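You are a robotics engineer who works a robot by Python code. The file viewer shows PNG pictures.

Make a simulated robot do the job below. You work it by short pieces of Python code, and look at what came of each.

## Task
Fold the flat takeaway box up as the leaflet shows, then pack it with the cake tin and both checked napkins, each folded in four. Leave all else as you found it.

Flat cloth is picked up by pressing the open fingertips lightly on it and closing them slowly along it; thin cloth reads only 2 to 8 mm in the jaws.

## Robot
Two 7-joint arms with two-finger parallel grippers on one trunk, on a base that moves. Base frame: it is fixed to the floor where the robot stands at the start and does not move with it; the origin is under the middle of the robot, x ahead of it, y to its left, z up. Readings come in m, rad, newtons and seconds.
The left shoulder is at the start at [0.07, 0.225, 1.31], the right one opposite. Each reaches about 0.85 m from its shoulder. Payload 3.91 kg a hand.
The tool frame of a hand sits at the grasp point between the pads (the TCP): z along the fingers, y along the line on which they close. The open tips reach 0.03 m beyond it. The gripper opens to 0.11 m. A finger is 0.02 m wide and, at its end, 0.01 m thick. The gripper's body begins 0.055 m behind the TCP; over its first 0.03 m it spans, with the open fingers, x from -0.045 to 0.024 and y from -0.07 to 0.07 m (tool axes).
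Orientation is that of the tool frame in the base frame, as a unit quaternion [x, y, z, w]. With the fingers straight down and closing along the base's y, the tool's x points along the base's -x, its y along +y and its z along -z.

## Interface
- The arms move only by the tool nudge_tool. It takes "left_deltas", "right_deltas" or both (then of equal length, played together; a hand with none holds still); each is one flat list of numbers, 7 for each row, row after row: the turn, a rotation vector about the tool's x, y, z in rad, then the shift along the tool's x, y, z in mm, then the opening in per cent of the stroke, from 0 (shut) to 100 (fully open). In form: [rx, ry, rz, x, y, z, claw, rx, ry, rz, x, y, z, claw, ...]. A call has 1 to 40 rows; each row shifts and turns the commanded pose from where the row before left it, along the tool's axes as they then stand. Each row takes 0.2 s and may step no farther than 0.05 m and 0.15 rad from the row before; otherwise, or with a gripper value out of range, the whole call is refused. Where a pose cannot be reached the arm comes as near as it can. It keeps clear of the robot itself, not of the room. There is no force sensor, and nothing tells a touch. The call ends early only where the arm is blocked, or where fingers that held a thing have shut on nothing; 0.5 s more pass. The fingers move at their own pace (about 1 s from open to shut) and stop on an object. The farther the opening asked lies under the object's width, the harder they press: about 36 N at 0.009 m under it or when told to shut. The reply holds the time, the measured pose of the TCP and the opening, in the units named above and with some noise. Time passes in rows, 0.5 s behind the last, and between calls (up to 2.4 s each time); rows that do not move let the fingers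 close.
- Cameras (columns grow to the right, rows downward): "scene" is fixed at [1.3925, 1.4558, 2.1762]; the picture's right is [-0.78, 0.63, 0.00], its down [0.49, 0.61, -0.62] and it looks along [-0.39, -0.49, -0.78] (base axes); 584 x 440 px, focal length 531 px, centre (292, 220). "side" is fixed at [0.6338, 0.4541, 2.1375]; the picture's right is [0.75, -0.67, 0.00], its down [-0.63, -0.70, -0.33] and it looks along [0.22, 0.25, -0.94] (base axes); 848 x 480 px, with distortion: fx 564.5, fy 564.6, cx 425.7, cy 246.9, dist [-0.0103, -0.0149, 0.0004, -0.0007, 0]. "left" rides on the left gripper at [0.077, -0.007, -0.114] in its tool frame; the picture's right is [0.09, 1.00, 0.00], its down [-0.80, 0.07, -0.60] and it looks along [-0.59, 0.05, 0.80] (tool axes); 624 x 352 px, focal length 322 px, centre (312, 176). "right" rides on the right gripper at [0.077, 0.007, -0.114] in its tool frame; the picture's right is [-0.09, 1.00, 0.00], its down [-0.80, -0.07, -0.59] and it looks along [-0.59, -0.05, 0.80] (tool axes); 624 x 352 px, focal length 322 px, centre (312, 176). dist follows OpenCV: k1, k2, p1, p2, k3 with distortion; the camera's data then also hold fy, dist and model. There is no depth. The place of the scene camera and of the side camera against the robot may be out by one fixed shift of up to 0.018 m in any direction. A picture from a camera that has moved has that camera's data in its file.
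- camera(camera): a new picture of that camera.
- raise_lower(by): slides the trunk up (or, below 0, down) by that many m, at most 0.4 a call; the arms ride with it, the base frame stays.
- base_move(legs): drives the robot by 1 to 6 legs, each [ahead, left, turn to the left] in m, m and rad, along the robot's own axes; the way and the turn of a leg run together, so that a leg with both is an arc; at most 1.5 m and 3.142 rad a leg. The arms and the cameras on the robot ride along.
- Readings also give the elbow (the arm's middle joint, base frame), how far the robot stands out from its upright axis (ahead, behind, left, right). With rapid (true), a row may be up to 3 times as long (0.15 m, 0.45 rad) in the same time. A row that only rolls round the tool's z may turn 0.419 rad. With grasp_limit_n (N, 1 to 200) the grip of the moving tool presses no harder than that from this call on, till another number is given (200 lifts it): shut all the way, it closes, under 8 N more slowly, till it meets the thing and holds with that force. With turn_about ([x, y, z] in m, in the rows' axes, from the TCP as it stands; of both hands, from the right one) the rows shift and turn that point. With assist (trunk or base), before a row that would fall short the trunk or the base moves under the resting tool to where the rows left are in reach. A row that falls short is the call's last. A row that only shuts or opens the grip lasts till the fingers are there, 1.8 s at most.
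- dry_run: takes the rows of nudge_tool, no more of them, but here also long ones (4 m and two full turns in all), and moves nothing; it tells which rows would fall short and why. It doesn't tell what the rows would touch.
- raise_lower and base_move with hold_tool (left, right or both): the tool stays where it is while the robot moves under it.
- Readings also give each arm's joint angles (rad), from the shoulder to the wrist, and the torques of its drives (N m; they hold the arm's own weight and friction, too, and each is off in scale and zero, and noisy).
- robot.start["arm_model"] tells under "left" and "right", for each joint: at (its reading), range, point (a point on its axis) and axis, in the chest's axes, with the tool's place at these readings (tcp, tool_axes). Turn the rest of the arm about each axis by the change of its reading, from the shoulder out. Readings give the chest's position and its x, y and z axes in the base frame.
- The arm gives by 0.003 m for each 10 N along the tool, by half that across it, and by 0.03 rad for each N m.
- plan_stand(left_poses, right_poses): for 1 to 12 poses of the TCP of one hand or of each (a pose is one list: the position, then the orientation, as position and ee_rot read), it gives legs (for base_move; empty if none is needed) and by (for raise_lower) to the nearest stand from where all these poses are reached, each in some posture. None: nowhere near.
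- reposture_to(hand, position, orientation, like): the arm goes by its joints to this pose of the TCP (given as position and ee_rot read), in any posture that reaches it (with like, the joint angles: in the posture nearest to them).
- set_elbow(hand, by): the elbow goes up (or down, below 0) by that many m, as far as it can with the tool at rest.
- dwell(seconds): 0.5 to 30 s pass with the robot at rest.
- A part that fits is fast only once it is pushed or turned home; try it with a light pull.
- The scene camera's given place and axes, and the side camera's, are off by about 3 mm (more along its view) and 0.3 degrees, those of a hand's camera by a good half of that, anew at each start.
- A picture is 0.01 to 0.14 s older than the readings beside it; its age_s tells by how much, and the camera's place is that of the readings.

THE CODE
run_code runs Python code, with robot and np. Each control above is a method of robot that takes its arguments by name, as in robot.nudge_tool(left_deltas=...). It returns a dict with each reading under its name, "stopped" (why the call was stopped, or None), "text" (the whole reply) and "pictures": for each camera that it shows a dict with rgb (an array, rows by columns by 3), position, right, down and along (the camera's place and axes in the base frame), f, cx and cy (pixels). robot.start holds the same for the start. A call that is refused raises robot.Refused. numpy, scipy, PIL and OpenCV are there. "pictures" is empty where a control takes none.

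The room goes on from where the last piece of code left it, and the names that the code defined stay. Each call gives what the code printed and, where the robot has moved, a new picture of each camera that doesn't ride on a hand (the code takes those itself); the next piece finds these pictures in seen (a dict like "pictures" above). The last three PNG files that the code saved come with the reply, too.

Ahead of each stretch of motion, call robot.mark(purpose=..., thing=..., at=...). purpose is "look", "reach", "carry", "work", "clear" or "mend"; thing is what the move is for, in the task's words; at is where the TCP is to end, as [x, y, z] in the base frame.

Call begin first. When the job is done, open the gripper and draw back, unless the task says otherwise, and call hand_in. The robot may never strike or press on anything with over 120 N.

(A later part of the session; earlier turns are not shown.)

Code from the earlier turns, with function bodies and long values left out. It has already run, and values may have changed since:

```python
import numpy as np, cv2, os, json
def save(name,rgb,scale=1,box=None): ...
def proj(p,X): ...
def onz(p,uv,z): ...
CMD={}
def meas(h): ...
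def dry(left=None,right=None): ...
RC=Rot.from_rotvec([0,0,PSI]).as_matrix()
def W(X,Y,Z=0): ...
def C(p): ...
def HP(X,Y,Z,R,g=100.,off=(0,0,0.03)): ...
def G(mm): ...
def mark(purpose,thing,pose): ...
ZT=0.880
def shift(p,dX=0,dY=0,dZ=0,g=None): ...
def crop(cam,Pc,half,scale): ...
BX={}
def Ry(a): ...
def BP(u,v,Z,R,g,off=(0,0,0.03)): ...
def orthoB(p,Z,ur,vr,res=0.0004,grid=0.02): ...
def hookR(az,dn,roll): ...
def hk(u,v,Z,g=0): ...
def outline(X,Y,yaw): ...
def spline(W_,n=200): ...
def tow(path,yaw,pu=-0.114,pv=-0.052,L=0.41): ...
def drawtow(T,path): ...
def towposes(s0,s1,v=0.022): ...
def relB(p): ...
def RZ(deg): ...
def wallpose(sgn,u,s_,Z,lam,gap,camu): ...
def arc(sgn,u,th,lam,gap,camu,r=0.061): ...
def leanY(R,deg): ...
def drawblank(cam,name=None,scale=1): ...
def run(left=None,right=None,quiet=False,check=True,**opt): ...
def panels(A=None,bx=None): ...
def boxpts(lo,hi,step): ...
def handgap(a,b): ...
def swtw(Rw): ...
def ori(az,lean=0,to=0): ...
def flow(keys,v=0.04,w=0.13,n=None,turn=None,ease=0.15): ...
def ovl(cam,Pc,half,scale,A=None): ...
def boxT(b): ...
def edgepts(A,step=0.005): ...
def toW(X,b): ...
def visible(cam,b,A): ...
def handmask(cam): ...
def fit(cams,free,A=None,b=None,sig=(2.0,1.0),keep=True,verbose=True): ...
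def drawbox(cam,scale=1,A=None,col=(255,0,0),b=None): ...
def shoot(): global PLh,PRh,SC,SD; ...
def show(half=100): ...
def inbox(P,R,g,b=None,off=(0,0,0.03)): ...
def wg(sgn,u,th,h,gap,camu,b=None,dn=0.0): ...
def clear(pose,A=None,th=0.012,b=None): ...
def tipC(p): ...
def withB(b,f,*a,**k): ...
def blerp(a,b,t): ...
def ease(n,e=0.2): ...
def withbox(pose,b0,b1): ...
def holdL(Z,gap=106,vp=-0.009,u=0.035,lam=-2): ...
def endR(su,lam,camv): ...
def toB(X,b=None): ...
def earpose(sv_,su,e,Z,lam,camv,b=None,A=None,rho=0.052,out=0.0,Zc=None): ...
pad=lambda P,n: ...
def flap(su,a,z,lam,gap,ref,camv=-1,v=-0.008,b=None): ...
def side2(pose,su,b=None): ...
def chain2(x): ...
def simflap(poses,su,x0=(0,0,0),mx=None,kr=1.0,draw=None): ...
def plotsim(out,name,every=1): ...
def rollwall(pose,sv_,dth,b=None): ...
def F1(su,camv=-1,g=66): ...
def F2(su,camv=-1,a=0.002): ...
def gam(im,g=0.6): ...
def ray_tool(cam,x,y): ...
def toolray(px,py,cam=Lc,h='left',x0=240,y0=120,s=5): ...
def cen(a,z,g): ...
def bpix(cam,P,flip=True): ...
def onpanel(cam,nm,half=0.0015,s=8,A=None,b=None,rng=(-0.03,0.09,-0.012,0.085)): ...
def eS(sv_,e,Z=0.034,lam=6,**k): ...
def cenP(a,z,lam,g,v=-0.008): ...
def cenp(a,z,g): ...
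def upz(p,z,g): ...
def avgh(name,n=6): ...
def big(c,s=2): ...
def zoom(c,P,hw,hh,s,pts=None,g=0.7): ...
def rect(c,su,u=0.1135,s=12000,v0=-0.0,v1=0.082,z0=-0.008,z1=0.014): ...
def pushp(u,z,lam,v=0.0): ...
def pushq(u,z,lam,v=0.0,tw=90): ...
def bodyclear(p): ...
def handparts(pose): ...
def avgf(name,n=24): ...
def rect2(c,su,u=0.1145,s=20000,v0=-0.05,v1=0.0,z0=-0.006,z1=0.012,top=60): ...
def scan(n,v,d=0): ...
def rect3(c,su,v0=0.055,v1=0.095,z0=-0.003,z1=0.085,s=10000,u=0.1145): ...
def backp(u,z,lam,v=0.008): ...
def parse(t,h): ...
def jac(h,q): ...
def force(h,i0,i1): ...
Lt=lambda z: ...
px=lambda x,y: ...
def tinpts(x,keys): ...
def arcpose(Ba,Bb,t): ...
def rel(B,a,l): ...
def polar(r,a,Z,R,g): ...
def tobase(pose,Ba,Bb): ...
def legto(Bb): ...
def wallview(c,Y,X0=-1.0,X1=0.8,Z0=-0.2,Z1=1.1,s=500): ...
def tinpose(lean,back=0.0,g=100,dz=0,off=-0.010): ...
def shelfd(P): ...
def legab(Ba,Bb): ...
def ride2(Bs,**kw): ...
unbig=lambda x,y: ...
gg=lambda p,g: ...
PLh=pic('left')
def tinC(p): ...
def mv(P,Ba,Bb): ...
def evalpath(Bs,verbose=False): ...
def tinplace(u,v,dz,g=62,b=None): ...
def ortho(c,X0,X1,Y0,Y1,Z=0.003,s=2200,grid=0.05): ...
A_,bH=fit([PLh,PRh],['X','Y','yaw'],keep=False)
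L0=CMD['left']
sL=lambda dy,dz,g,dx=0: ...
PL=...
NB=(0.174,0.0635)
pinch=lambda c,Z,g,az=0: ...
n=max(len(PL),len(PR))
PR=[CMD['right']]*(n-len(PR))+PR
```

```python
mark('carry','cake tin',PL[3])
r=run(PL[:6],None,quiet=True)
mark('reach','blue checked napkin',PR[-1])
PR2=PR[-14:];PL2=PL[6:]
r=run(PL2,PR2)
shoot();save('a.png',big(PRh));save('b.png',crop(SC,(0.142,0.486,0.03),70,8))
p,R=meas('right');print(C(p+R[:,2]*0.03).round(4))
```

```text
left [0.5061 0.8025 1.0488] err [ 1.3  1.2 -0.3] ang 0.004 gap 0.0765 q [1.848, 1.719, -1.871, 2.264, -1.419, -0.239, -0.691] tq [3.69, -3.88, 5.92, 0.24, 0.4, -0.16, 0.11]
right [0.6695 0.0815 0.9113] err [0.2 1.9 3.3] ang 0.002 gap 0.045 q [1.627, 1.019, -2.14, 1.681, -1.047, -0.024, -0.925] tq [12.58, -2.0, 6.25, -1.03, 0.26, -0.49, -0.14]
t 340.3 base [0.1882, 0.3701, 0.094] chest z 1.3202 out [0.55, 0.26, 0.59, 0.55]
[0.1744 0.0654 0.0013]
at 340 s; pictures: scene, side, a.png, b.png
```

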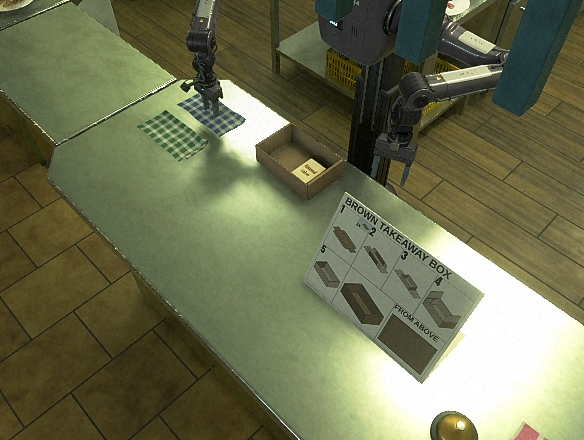

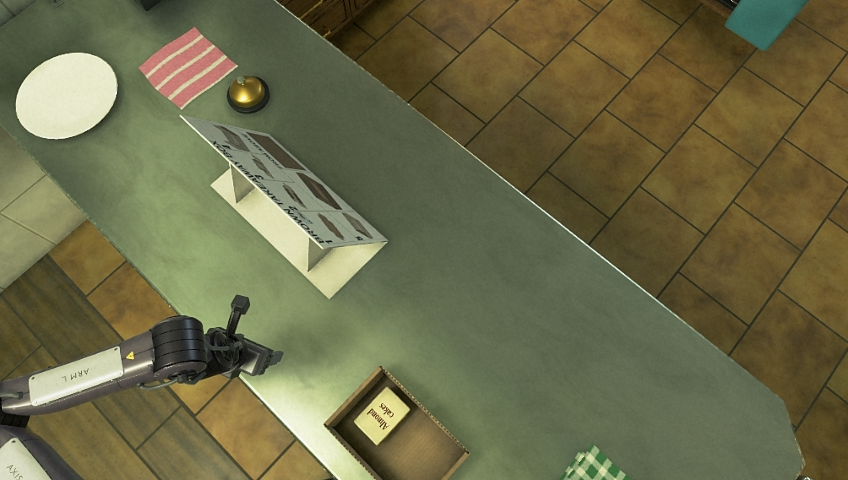

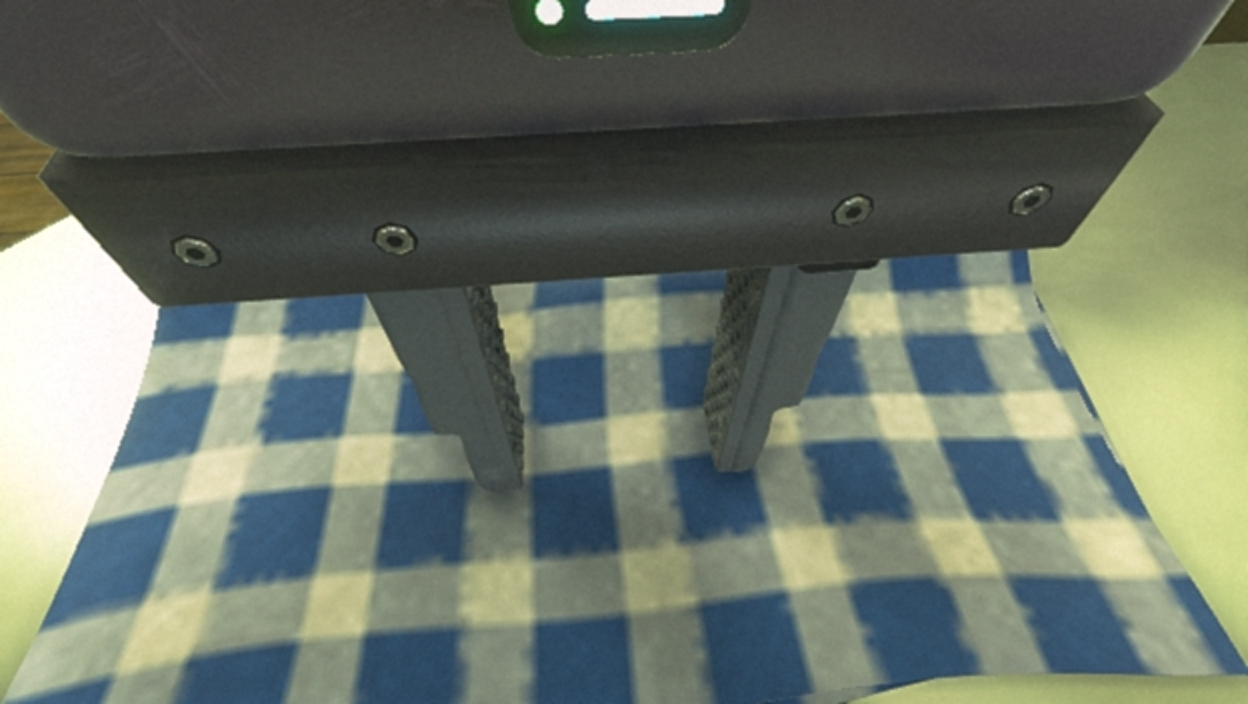

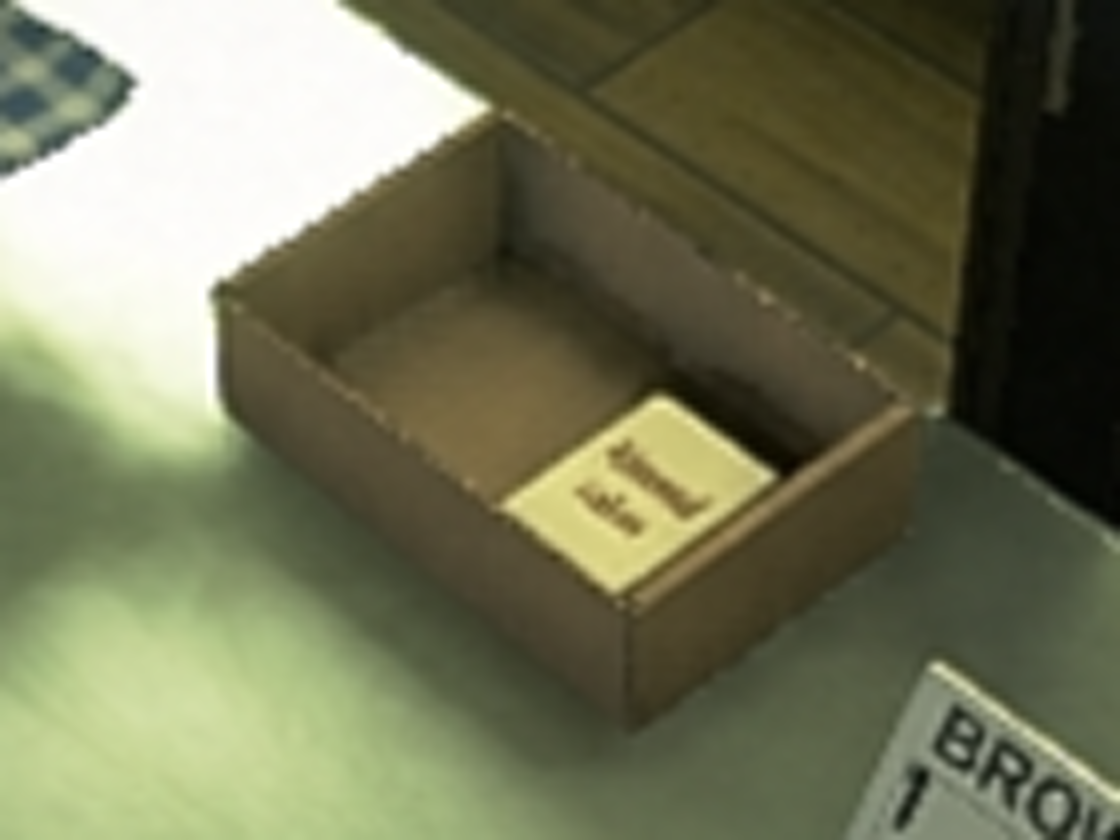

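```python
mark('work','blue checked napkin: pinch its middle',CMD['right'])
r=run(None,[pinch(NB,-0.002,g) for g in (34,23,12,0)])
shoot();save('a.png',big(PRh));save('b.png',ortho(SC,0.07,0.46,-0.11,0.24,s=2600))
p,R=meas('right');print(C(p+R[:,2]*0.03).round(4))
```

```text
left [0.506  0.8028 1.0493] err [1.2 1.5 0.2] ang 0.004 gap 0.0765 q [1.85, 1.723, -1.869, 2.265, -1.421, -0.237, -0.693] tq [3.84, -3.78, 6.07, 0.53, 0.35, -0.26, 0.07]
right [0.67   0.0816 0.9113] err [0.7 2.  3.3] ang 0.007 gap 0.003 q [1.627, 1.025, -2.138, 1.686, -1.044, -0.03, -0.929] tq [11.76, -1.86, 5.45, -0.25, -0.21, -0.22, -0.12]
t 347.9 base [0.1882, 0.3701, 0.094] chest z 1.3202 out [0.55, 0.26, 0.59, 0.55]
[0.1751 0.0655 0.0013]
at 348 s; pictures: scene, side, a.png, b.png
```

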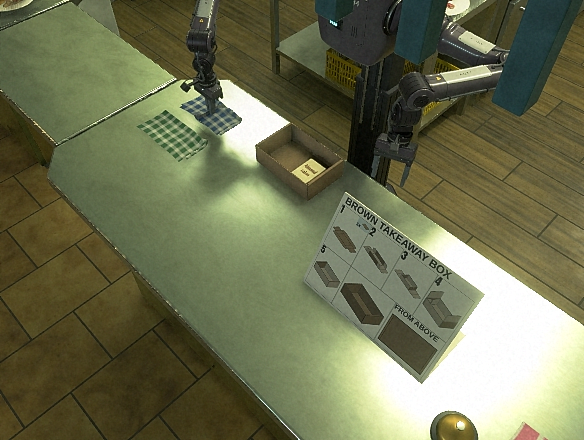

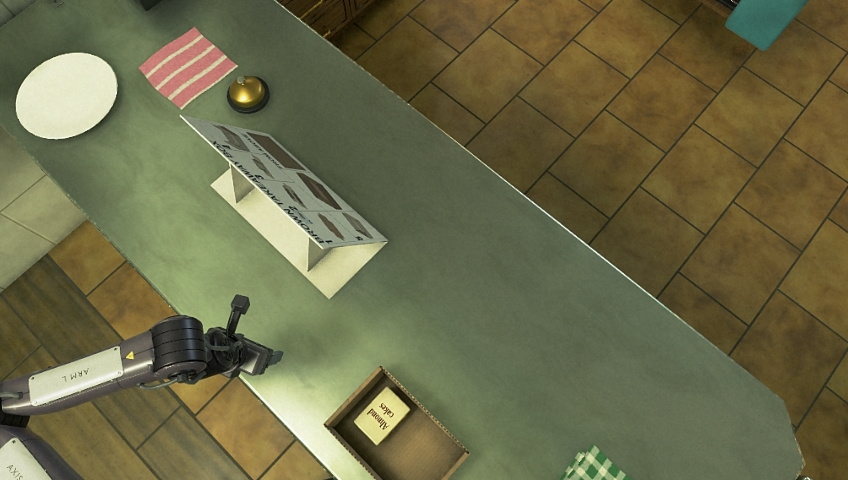

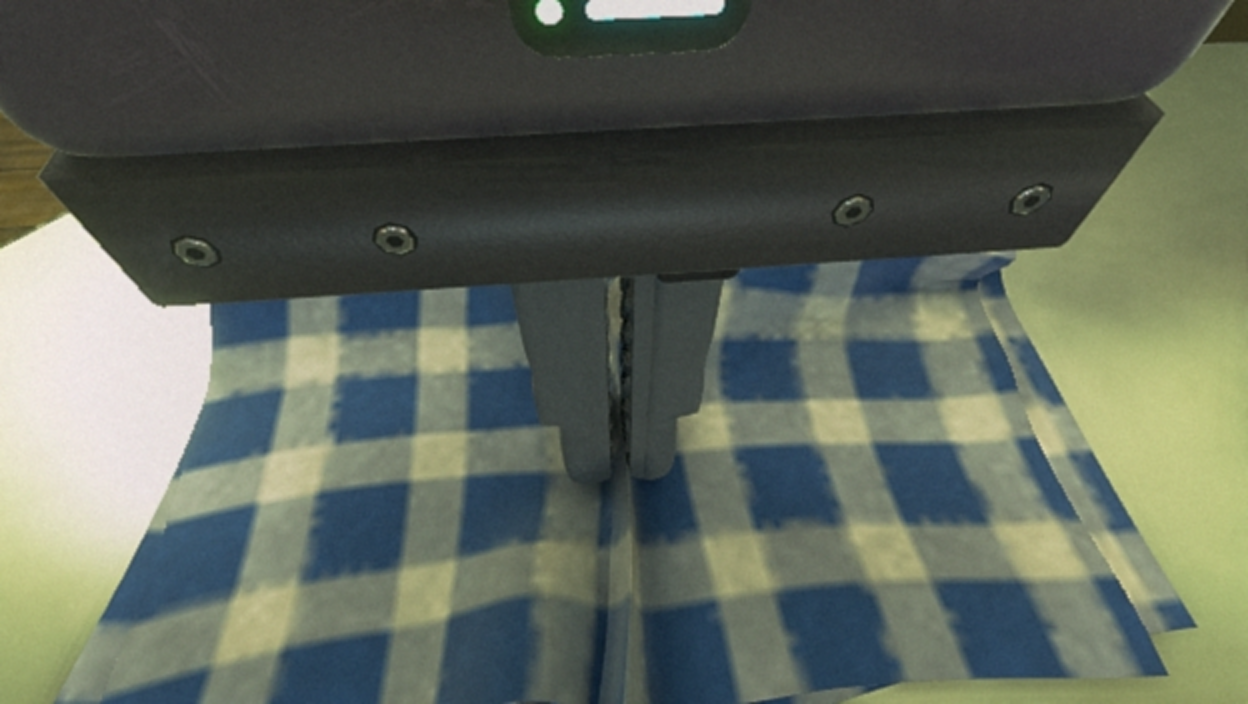

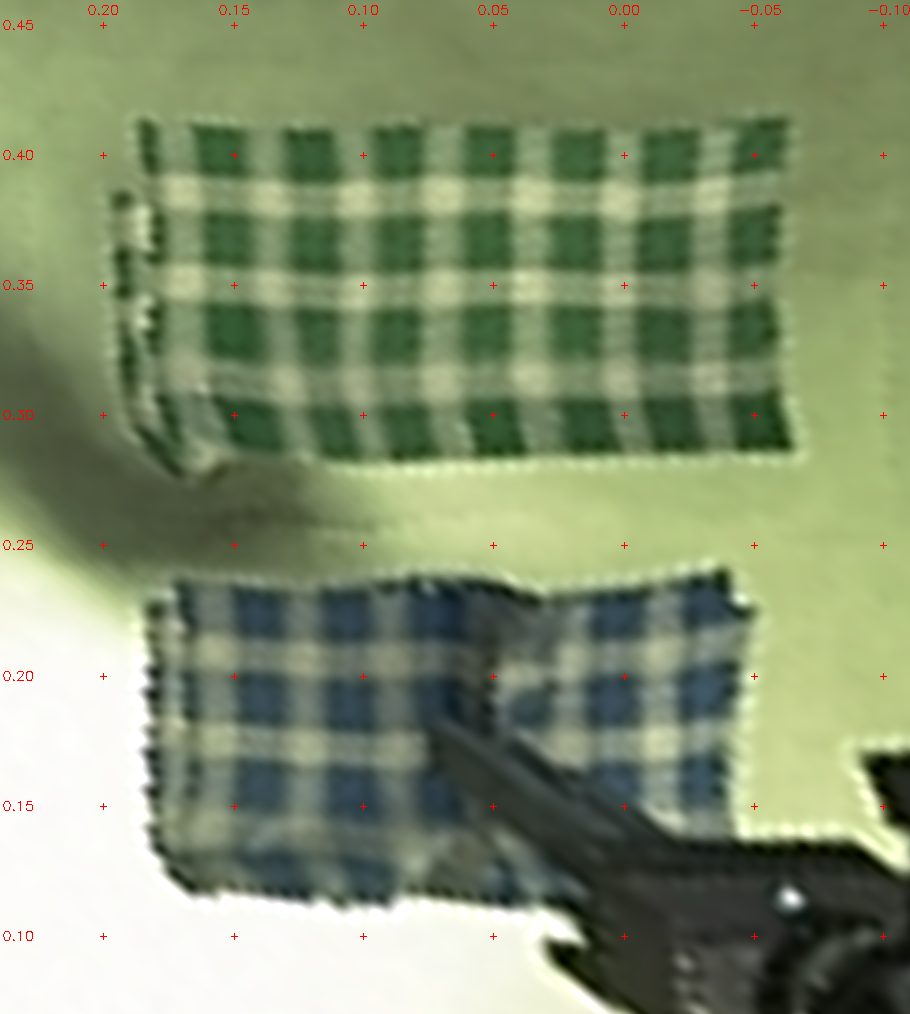

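```python
Pl=[pinch(NB,z,0) for z in (0.003,0.010,0.020,0.032,0.044,0.052)]
robot.mark(purpose='work',thing='blue checked napkin: fold in four',at=[float(v) for v in pinch(NB,0.15,0)[0]])
r=run(None,Pl)
shoot();save('a.png',big(PRh));save('b.png',crop(SC,(0.174,0.064,0.02),45,12));save('c.png',big(PLh))
```

```text
left [0.5065 0.8022 1.0494] err [1.7 0.9 0.3] ang 0.002 gap 0.0765 q [1.85, 1.726, -1.869, 2.267, -1.421, -0.237, -0.693] tq [3.84, -3.81, 5.69, 0.56, 0.37, -0.24, 0.07]
right [0.6694 0.0814 0.9612] err [ 0.1  1.8 -0.8] ang 0.007 gap 0.0018 q [1.728, 1.08, -2.087, 1.761, -1.182, 0.007, -0.911] tq [15.1, -2.93, 8.91, -0.41, -0.14, -0.28, -0.11]
t 350.3 base [0.1882, 0.3701, 0.094] chest z 1.3201 out [0.55, 0.26, 0.59, 0.56]
at 350 s; pictures: scene, side, a.png, b.png, c.png
```

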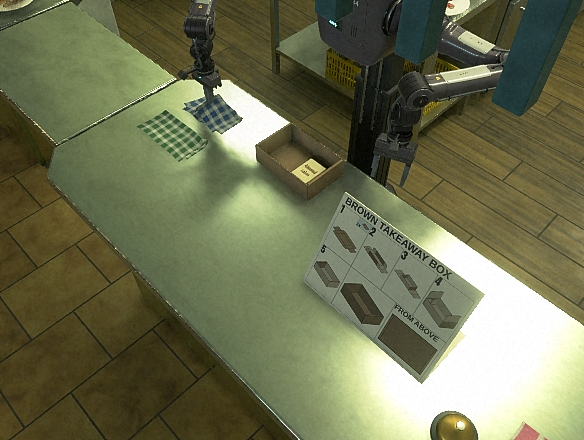

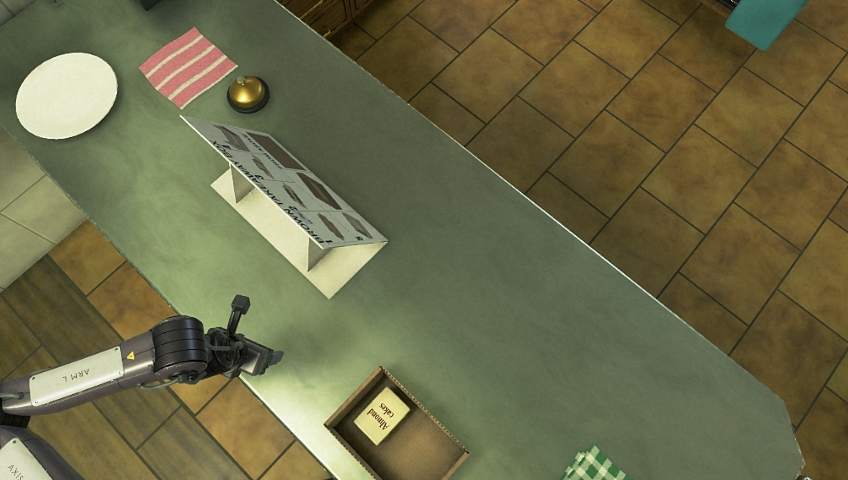

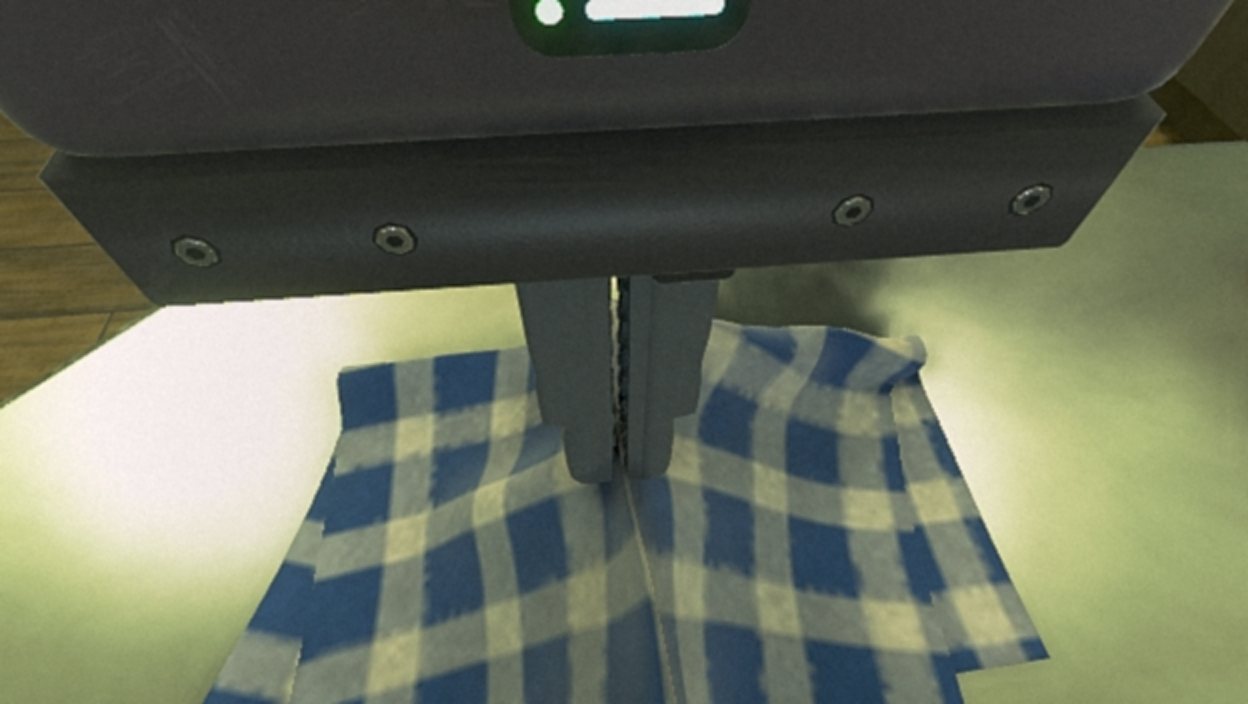

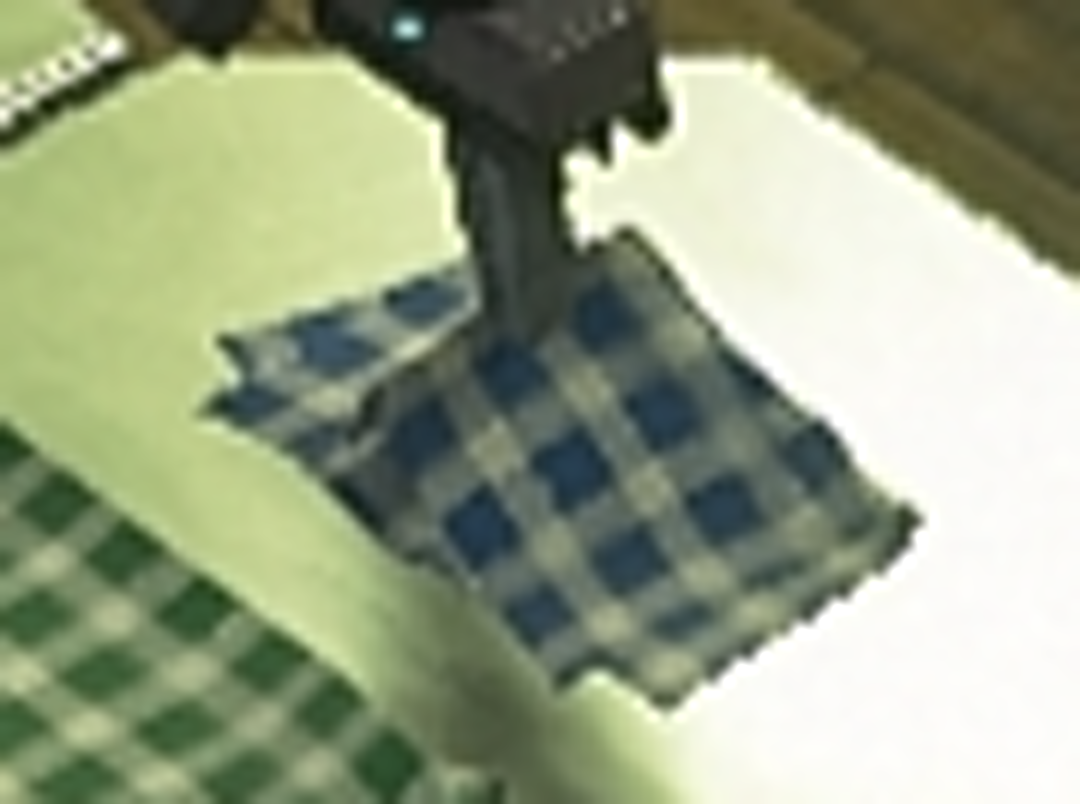

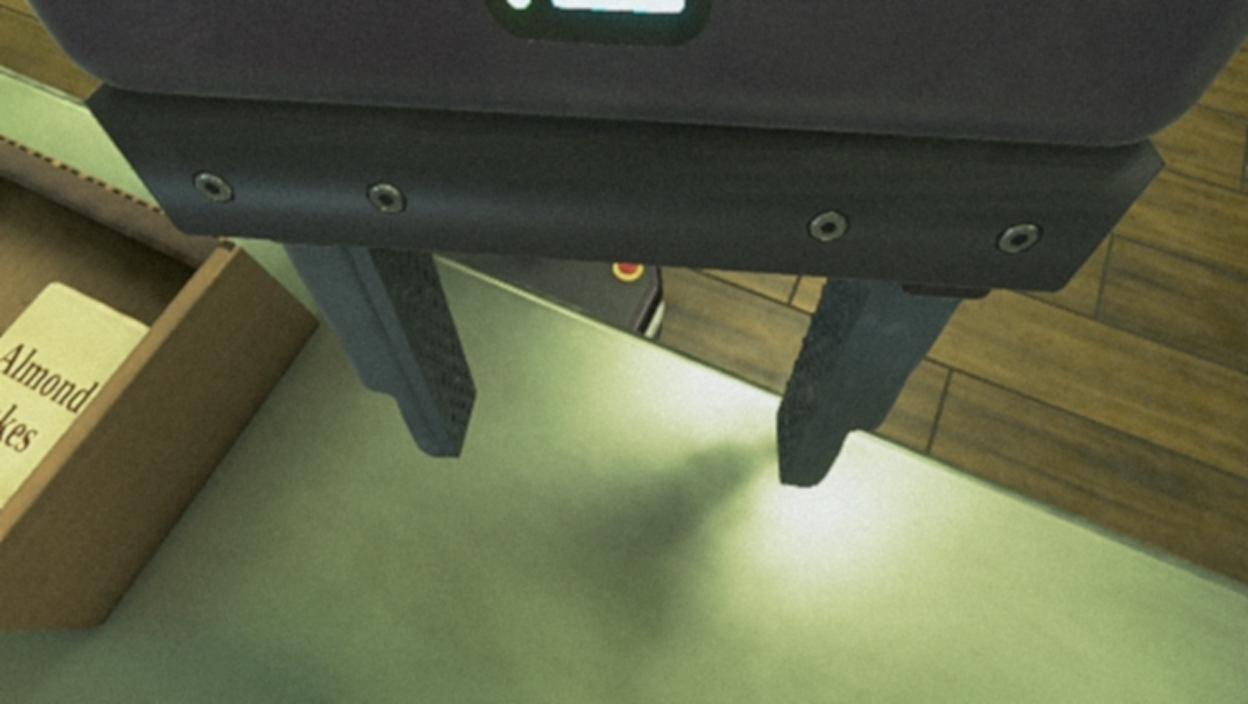

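```python
Pm=[pinch(NB,z,0) for z in (0.042,0.028,0.015,0.006,0.001,-0.001)]
def creep(c,gs,Z=-0.002,az=0): return [pinch(c,Z+0.0003*(i%2),g,az) for i,g in enumerate(gs)]
Pm+=creep(NB,[14,21,28,35,42,49,56,63,70,77,84,90,90],-0.0012)
mark('mend','blue checked napkin: smooth it out for a wider pinch',Pm[-1])
r=run(None,Pm)
shoot();save('a.png',big(PRh));save('b.png',ortho(SC,0.07,0.46,-0.11,0.24,s=2600));save('c.png',ortho(PRh,0.07,0.26,-0.11,0.24,s=2600))
```

```text
left [0.506  0.803  1.0492] err [1.2 1.7 0.1] ang 0.004 gap 0.0765 q [1.854, 1.724, -1.864, 2.267, -1.428, -0.232, -0.689] tq [3.83, -3.95, 6.05, 0.33, 0.38, -0.28, 0.09]
right [0.6704 0.0837 0.9113] err [1.1 4.1 2.5] ang 0.004 gap 0.0895 q [1.634, 1.018, -2.14, 1.686, -1.051, -0.023, -0.925] tq [12.71, -1.76, 6.61, -0.8, -0.23, -0.36, -0.22]
t 356.9 base [0.1882, 0.3701, 0.094] chest z 1.3179 out [0.56, 0.26, 0.59, 0.55]
at 357 s; pictures: scene, side, a.png, b.png, c.png
```

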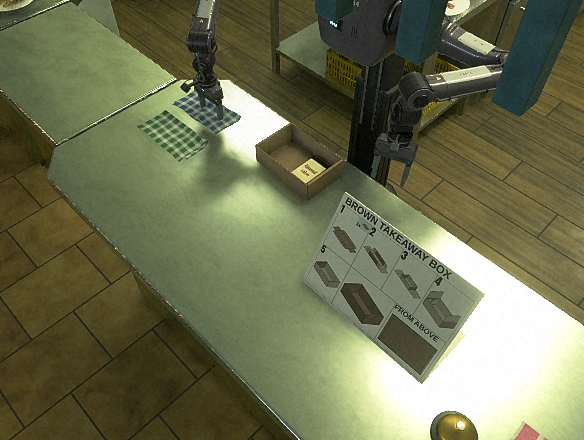

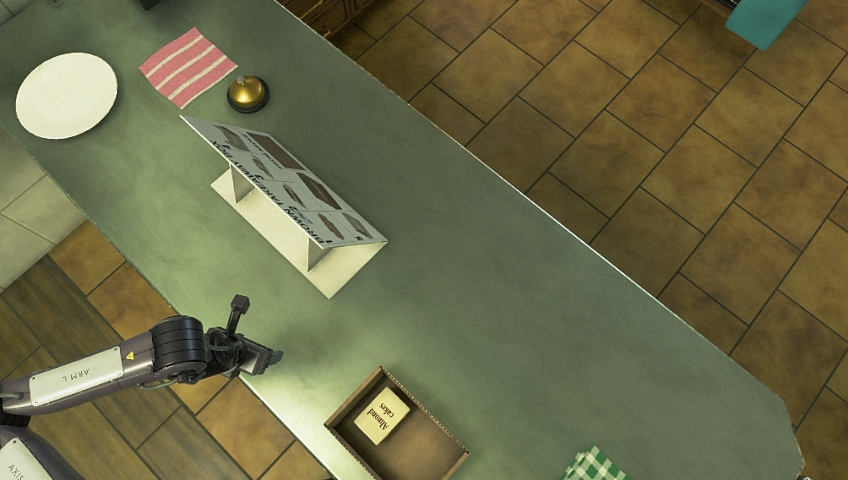

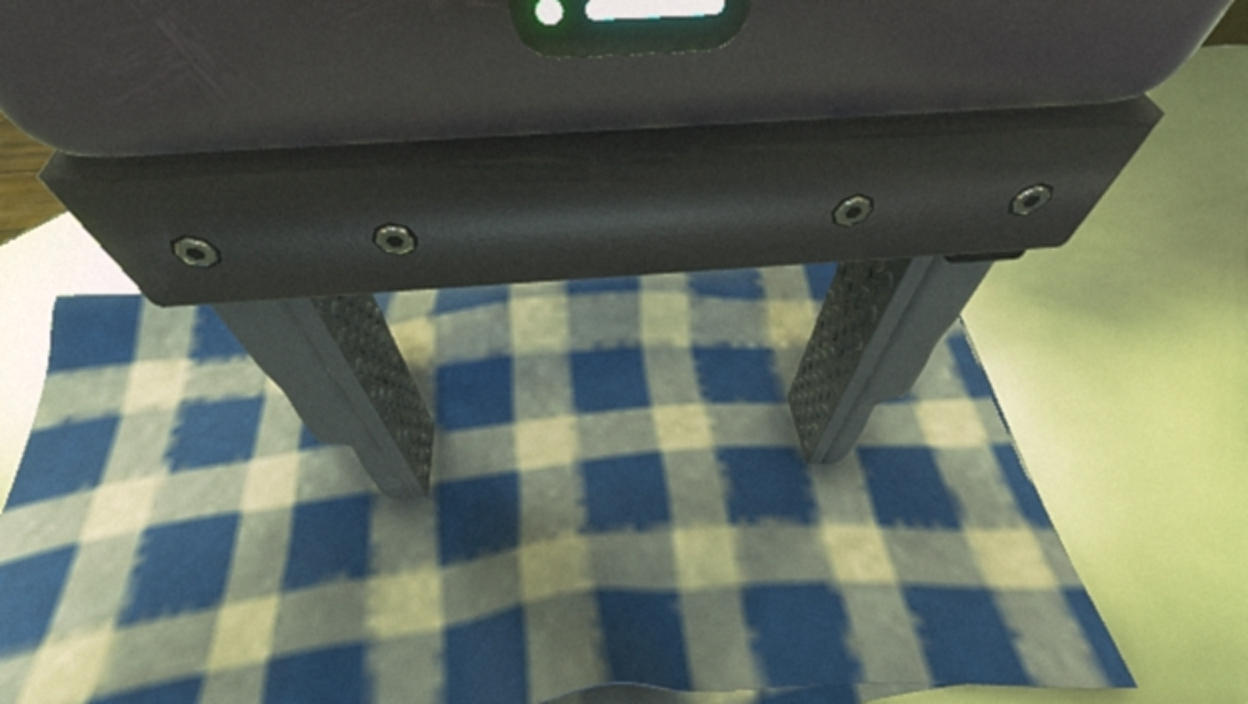

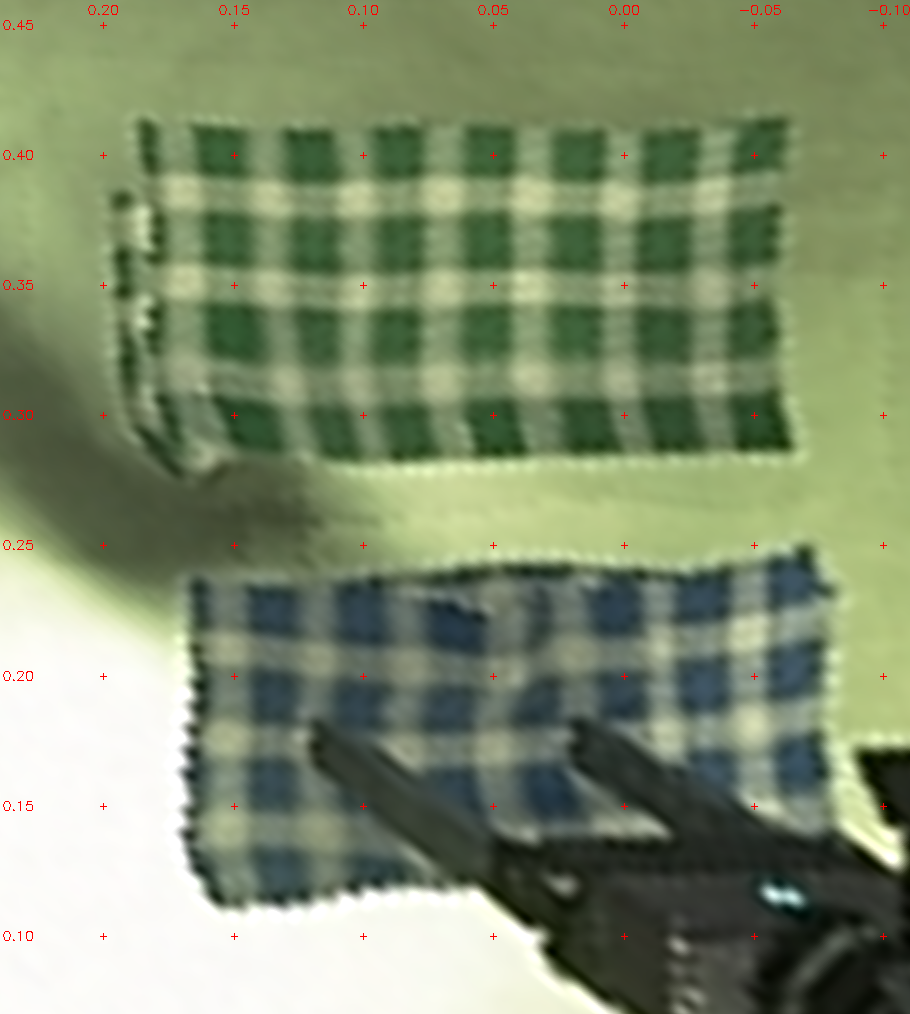

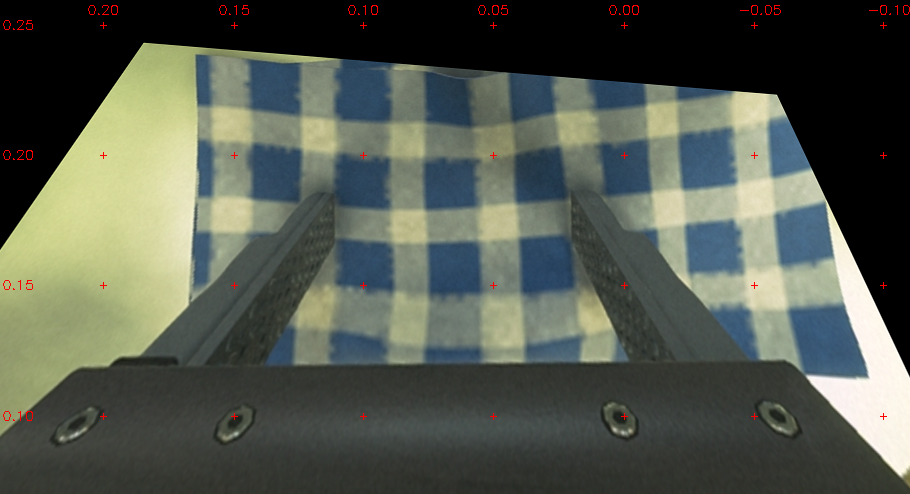

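```python
CMD['right']=(CMD['right'][0]+[0.0002,0.0018,0],)+CMD['right'][1:];CMD['left']=(CMD['left'][0]+[0.0013,0.0012,0],)+CMD['left'][1:]
NB=(0.176,0.0435);azb=1.0
Pm=[pinch((0.174,0.065),0.008,90),pinch((0.175,0.055),0.014,90,0.5),pinch((0.176,0.045),0.010,90,azb),pinch(NB,0.003,90,azb),pinch(NB,-0.002,90,azb)]
Pm+=creep(NB,[86,81,76,71,66,61,56,51,46,41,36,31,26,21,16,12,6,0,0],-0.0025,azb)
mark('mend','blue checked napkin: pinch both layers',Pm[-1])
r=run(None,Pm)
shoot();save('a.png',big(PRh));save('b.png',ortho(SC,0.07,0.46,-0.11,0.24,s=2600));save('c.png',ortho(PRh,0.07,0.26,-0.11,0.24,s=2600))
```

```text
left [0.5061 0.8029 1.0492] err [0.  0.4 0.1] ang 0.004 gap 0.0765 q [1.854, 1.723, -1.864, 2.267, -1.428, -0.232, -0.689] tq [3.92, -4.12, 5.97, 0.37, 0.31, -0.23, 0.11]
right [0.6737 0.0615 0.9113] err [0.6 1.6 3.8] ang 0.008 gap 0.003 q [1.634, 1.058, -2.138, 1.653, -1.049, -0.007, -1.012] tq [11.76, -1.36, 5.95, -0.05, -0.27, -0.36, -0.09]
t 362.6 base [0.1882, 0.3701, 0.094] chest z 1.3179 out [0.56, 0.26, 0.59, 0.55]
at 363 s; pictures: scene, side, a.png, b.png, c.png
```

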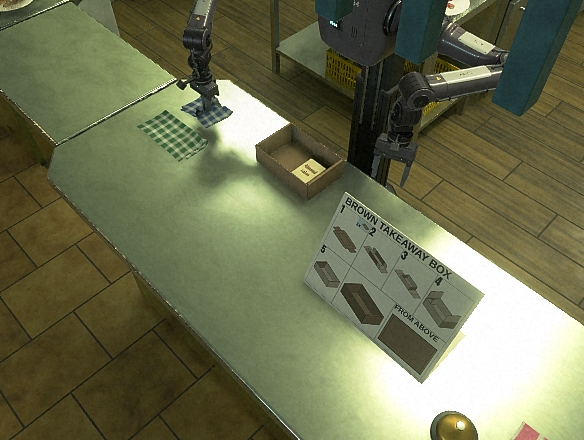

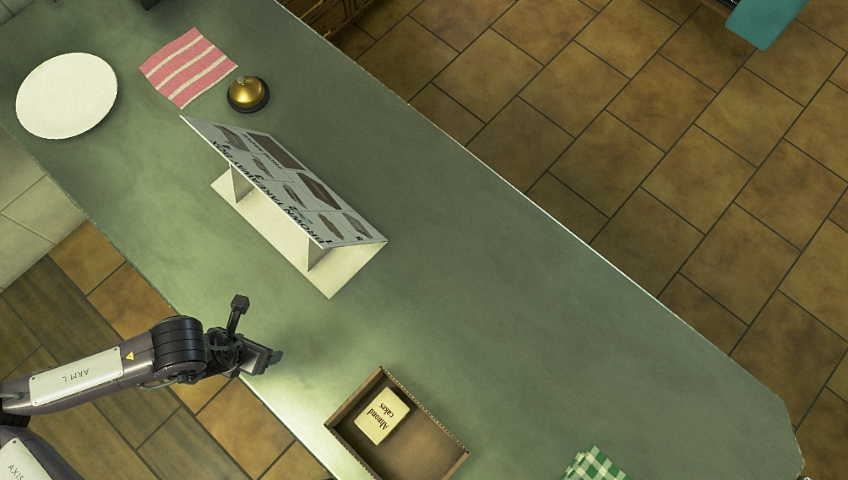

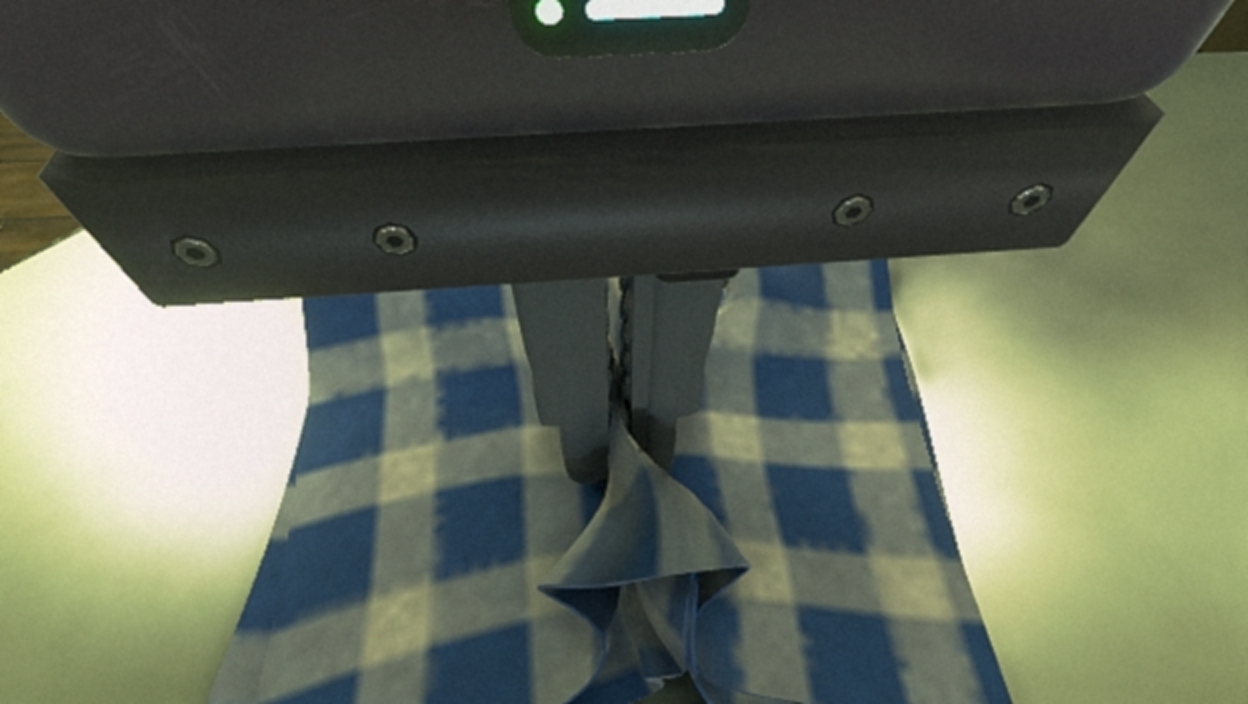

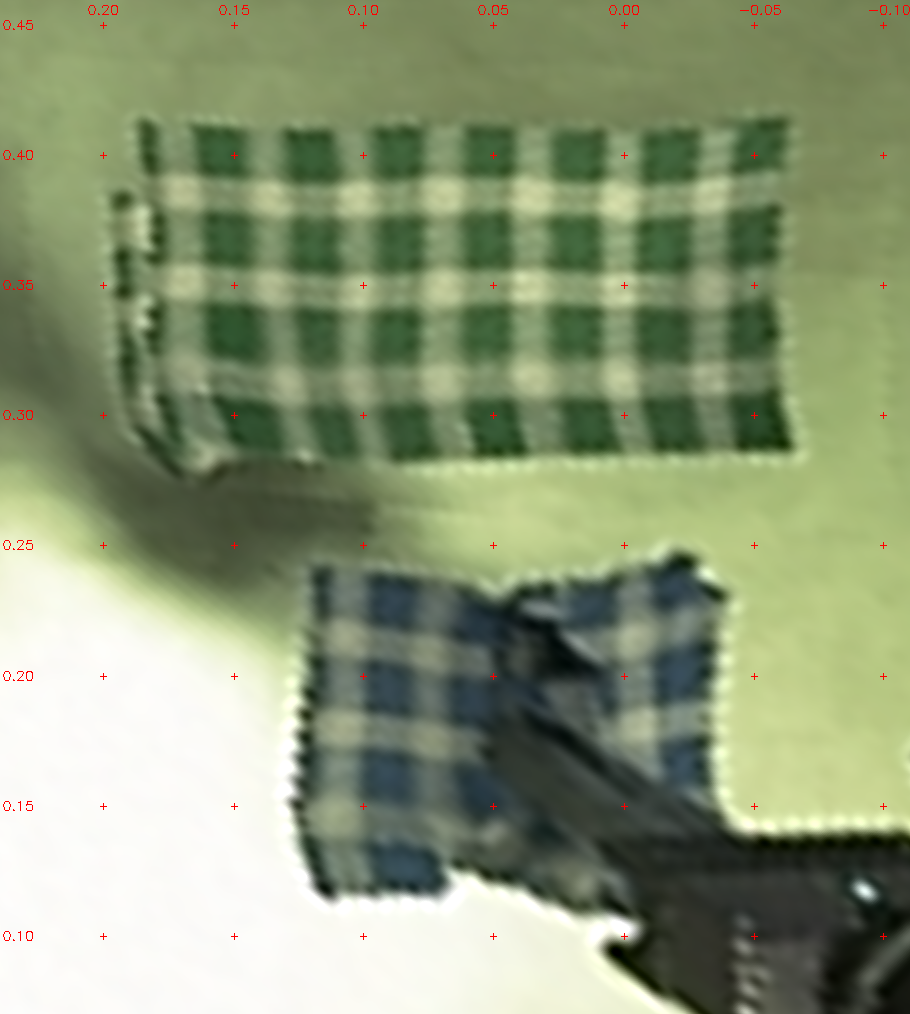

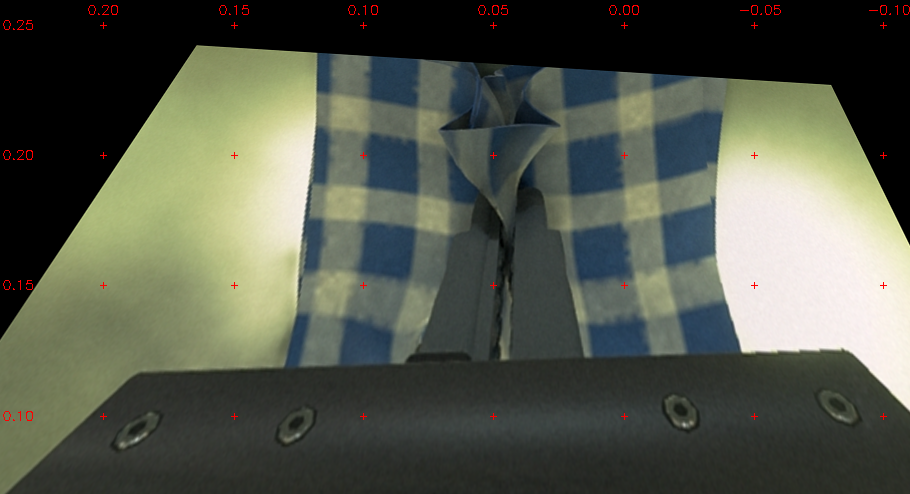

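```python
Pl=[pinch(NB,z,0,azb) for z in (0.003,0.012,0.026,0.043,0.060,0.077,0.093,0.108)]+[HP(0.174,0.05,0.122,ori(azb),0),HP(0.172,0.060,0.132,ori(azb),0)]
robot.mark(purpose='work',thing='blue checked napkin: fold in four',at=[float(v) for v in Pl[-1][0]])
r=run(None,Pl)
shoot();save('a.png',big(PRh));save('b.png',crop(SC,(0.172,0.06,0.09),45,12))
```

```text
left [0.5064 0.8025 1.0493] err [ 0.3 -0.   0.2] ang 0.004 gap 0.0765 q [1.829, 1.724, -1.845, 2.269, -1.422, -0.234, -0.691] tq [3.8, -3.99, 5.93, 0.42, 0.41, -0.23, 0.06]
right [0.6671 0.0764 1.0411] err [-0.5  0.5 -0.9] ang 0.008 gap 0.003 q [1.901, 1.145, -2.023, 1.843, -1.386, 0.093, -0.92] tq [14.36, -4.32, 9.21, -1.35, -0.11, -0.18, -0.13]
t 365.0 base [0.1882, 0.3701, 0.094] chest z 1.3188 out [0.55, 0.26, 0.59, 0.56]
at 366 s; pictures: scene, side, a.png, b.png
```

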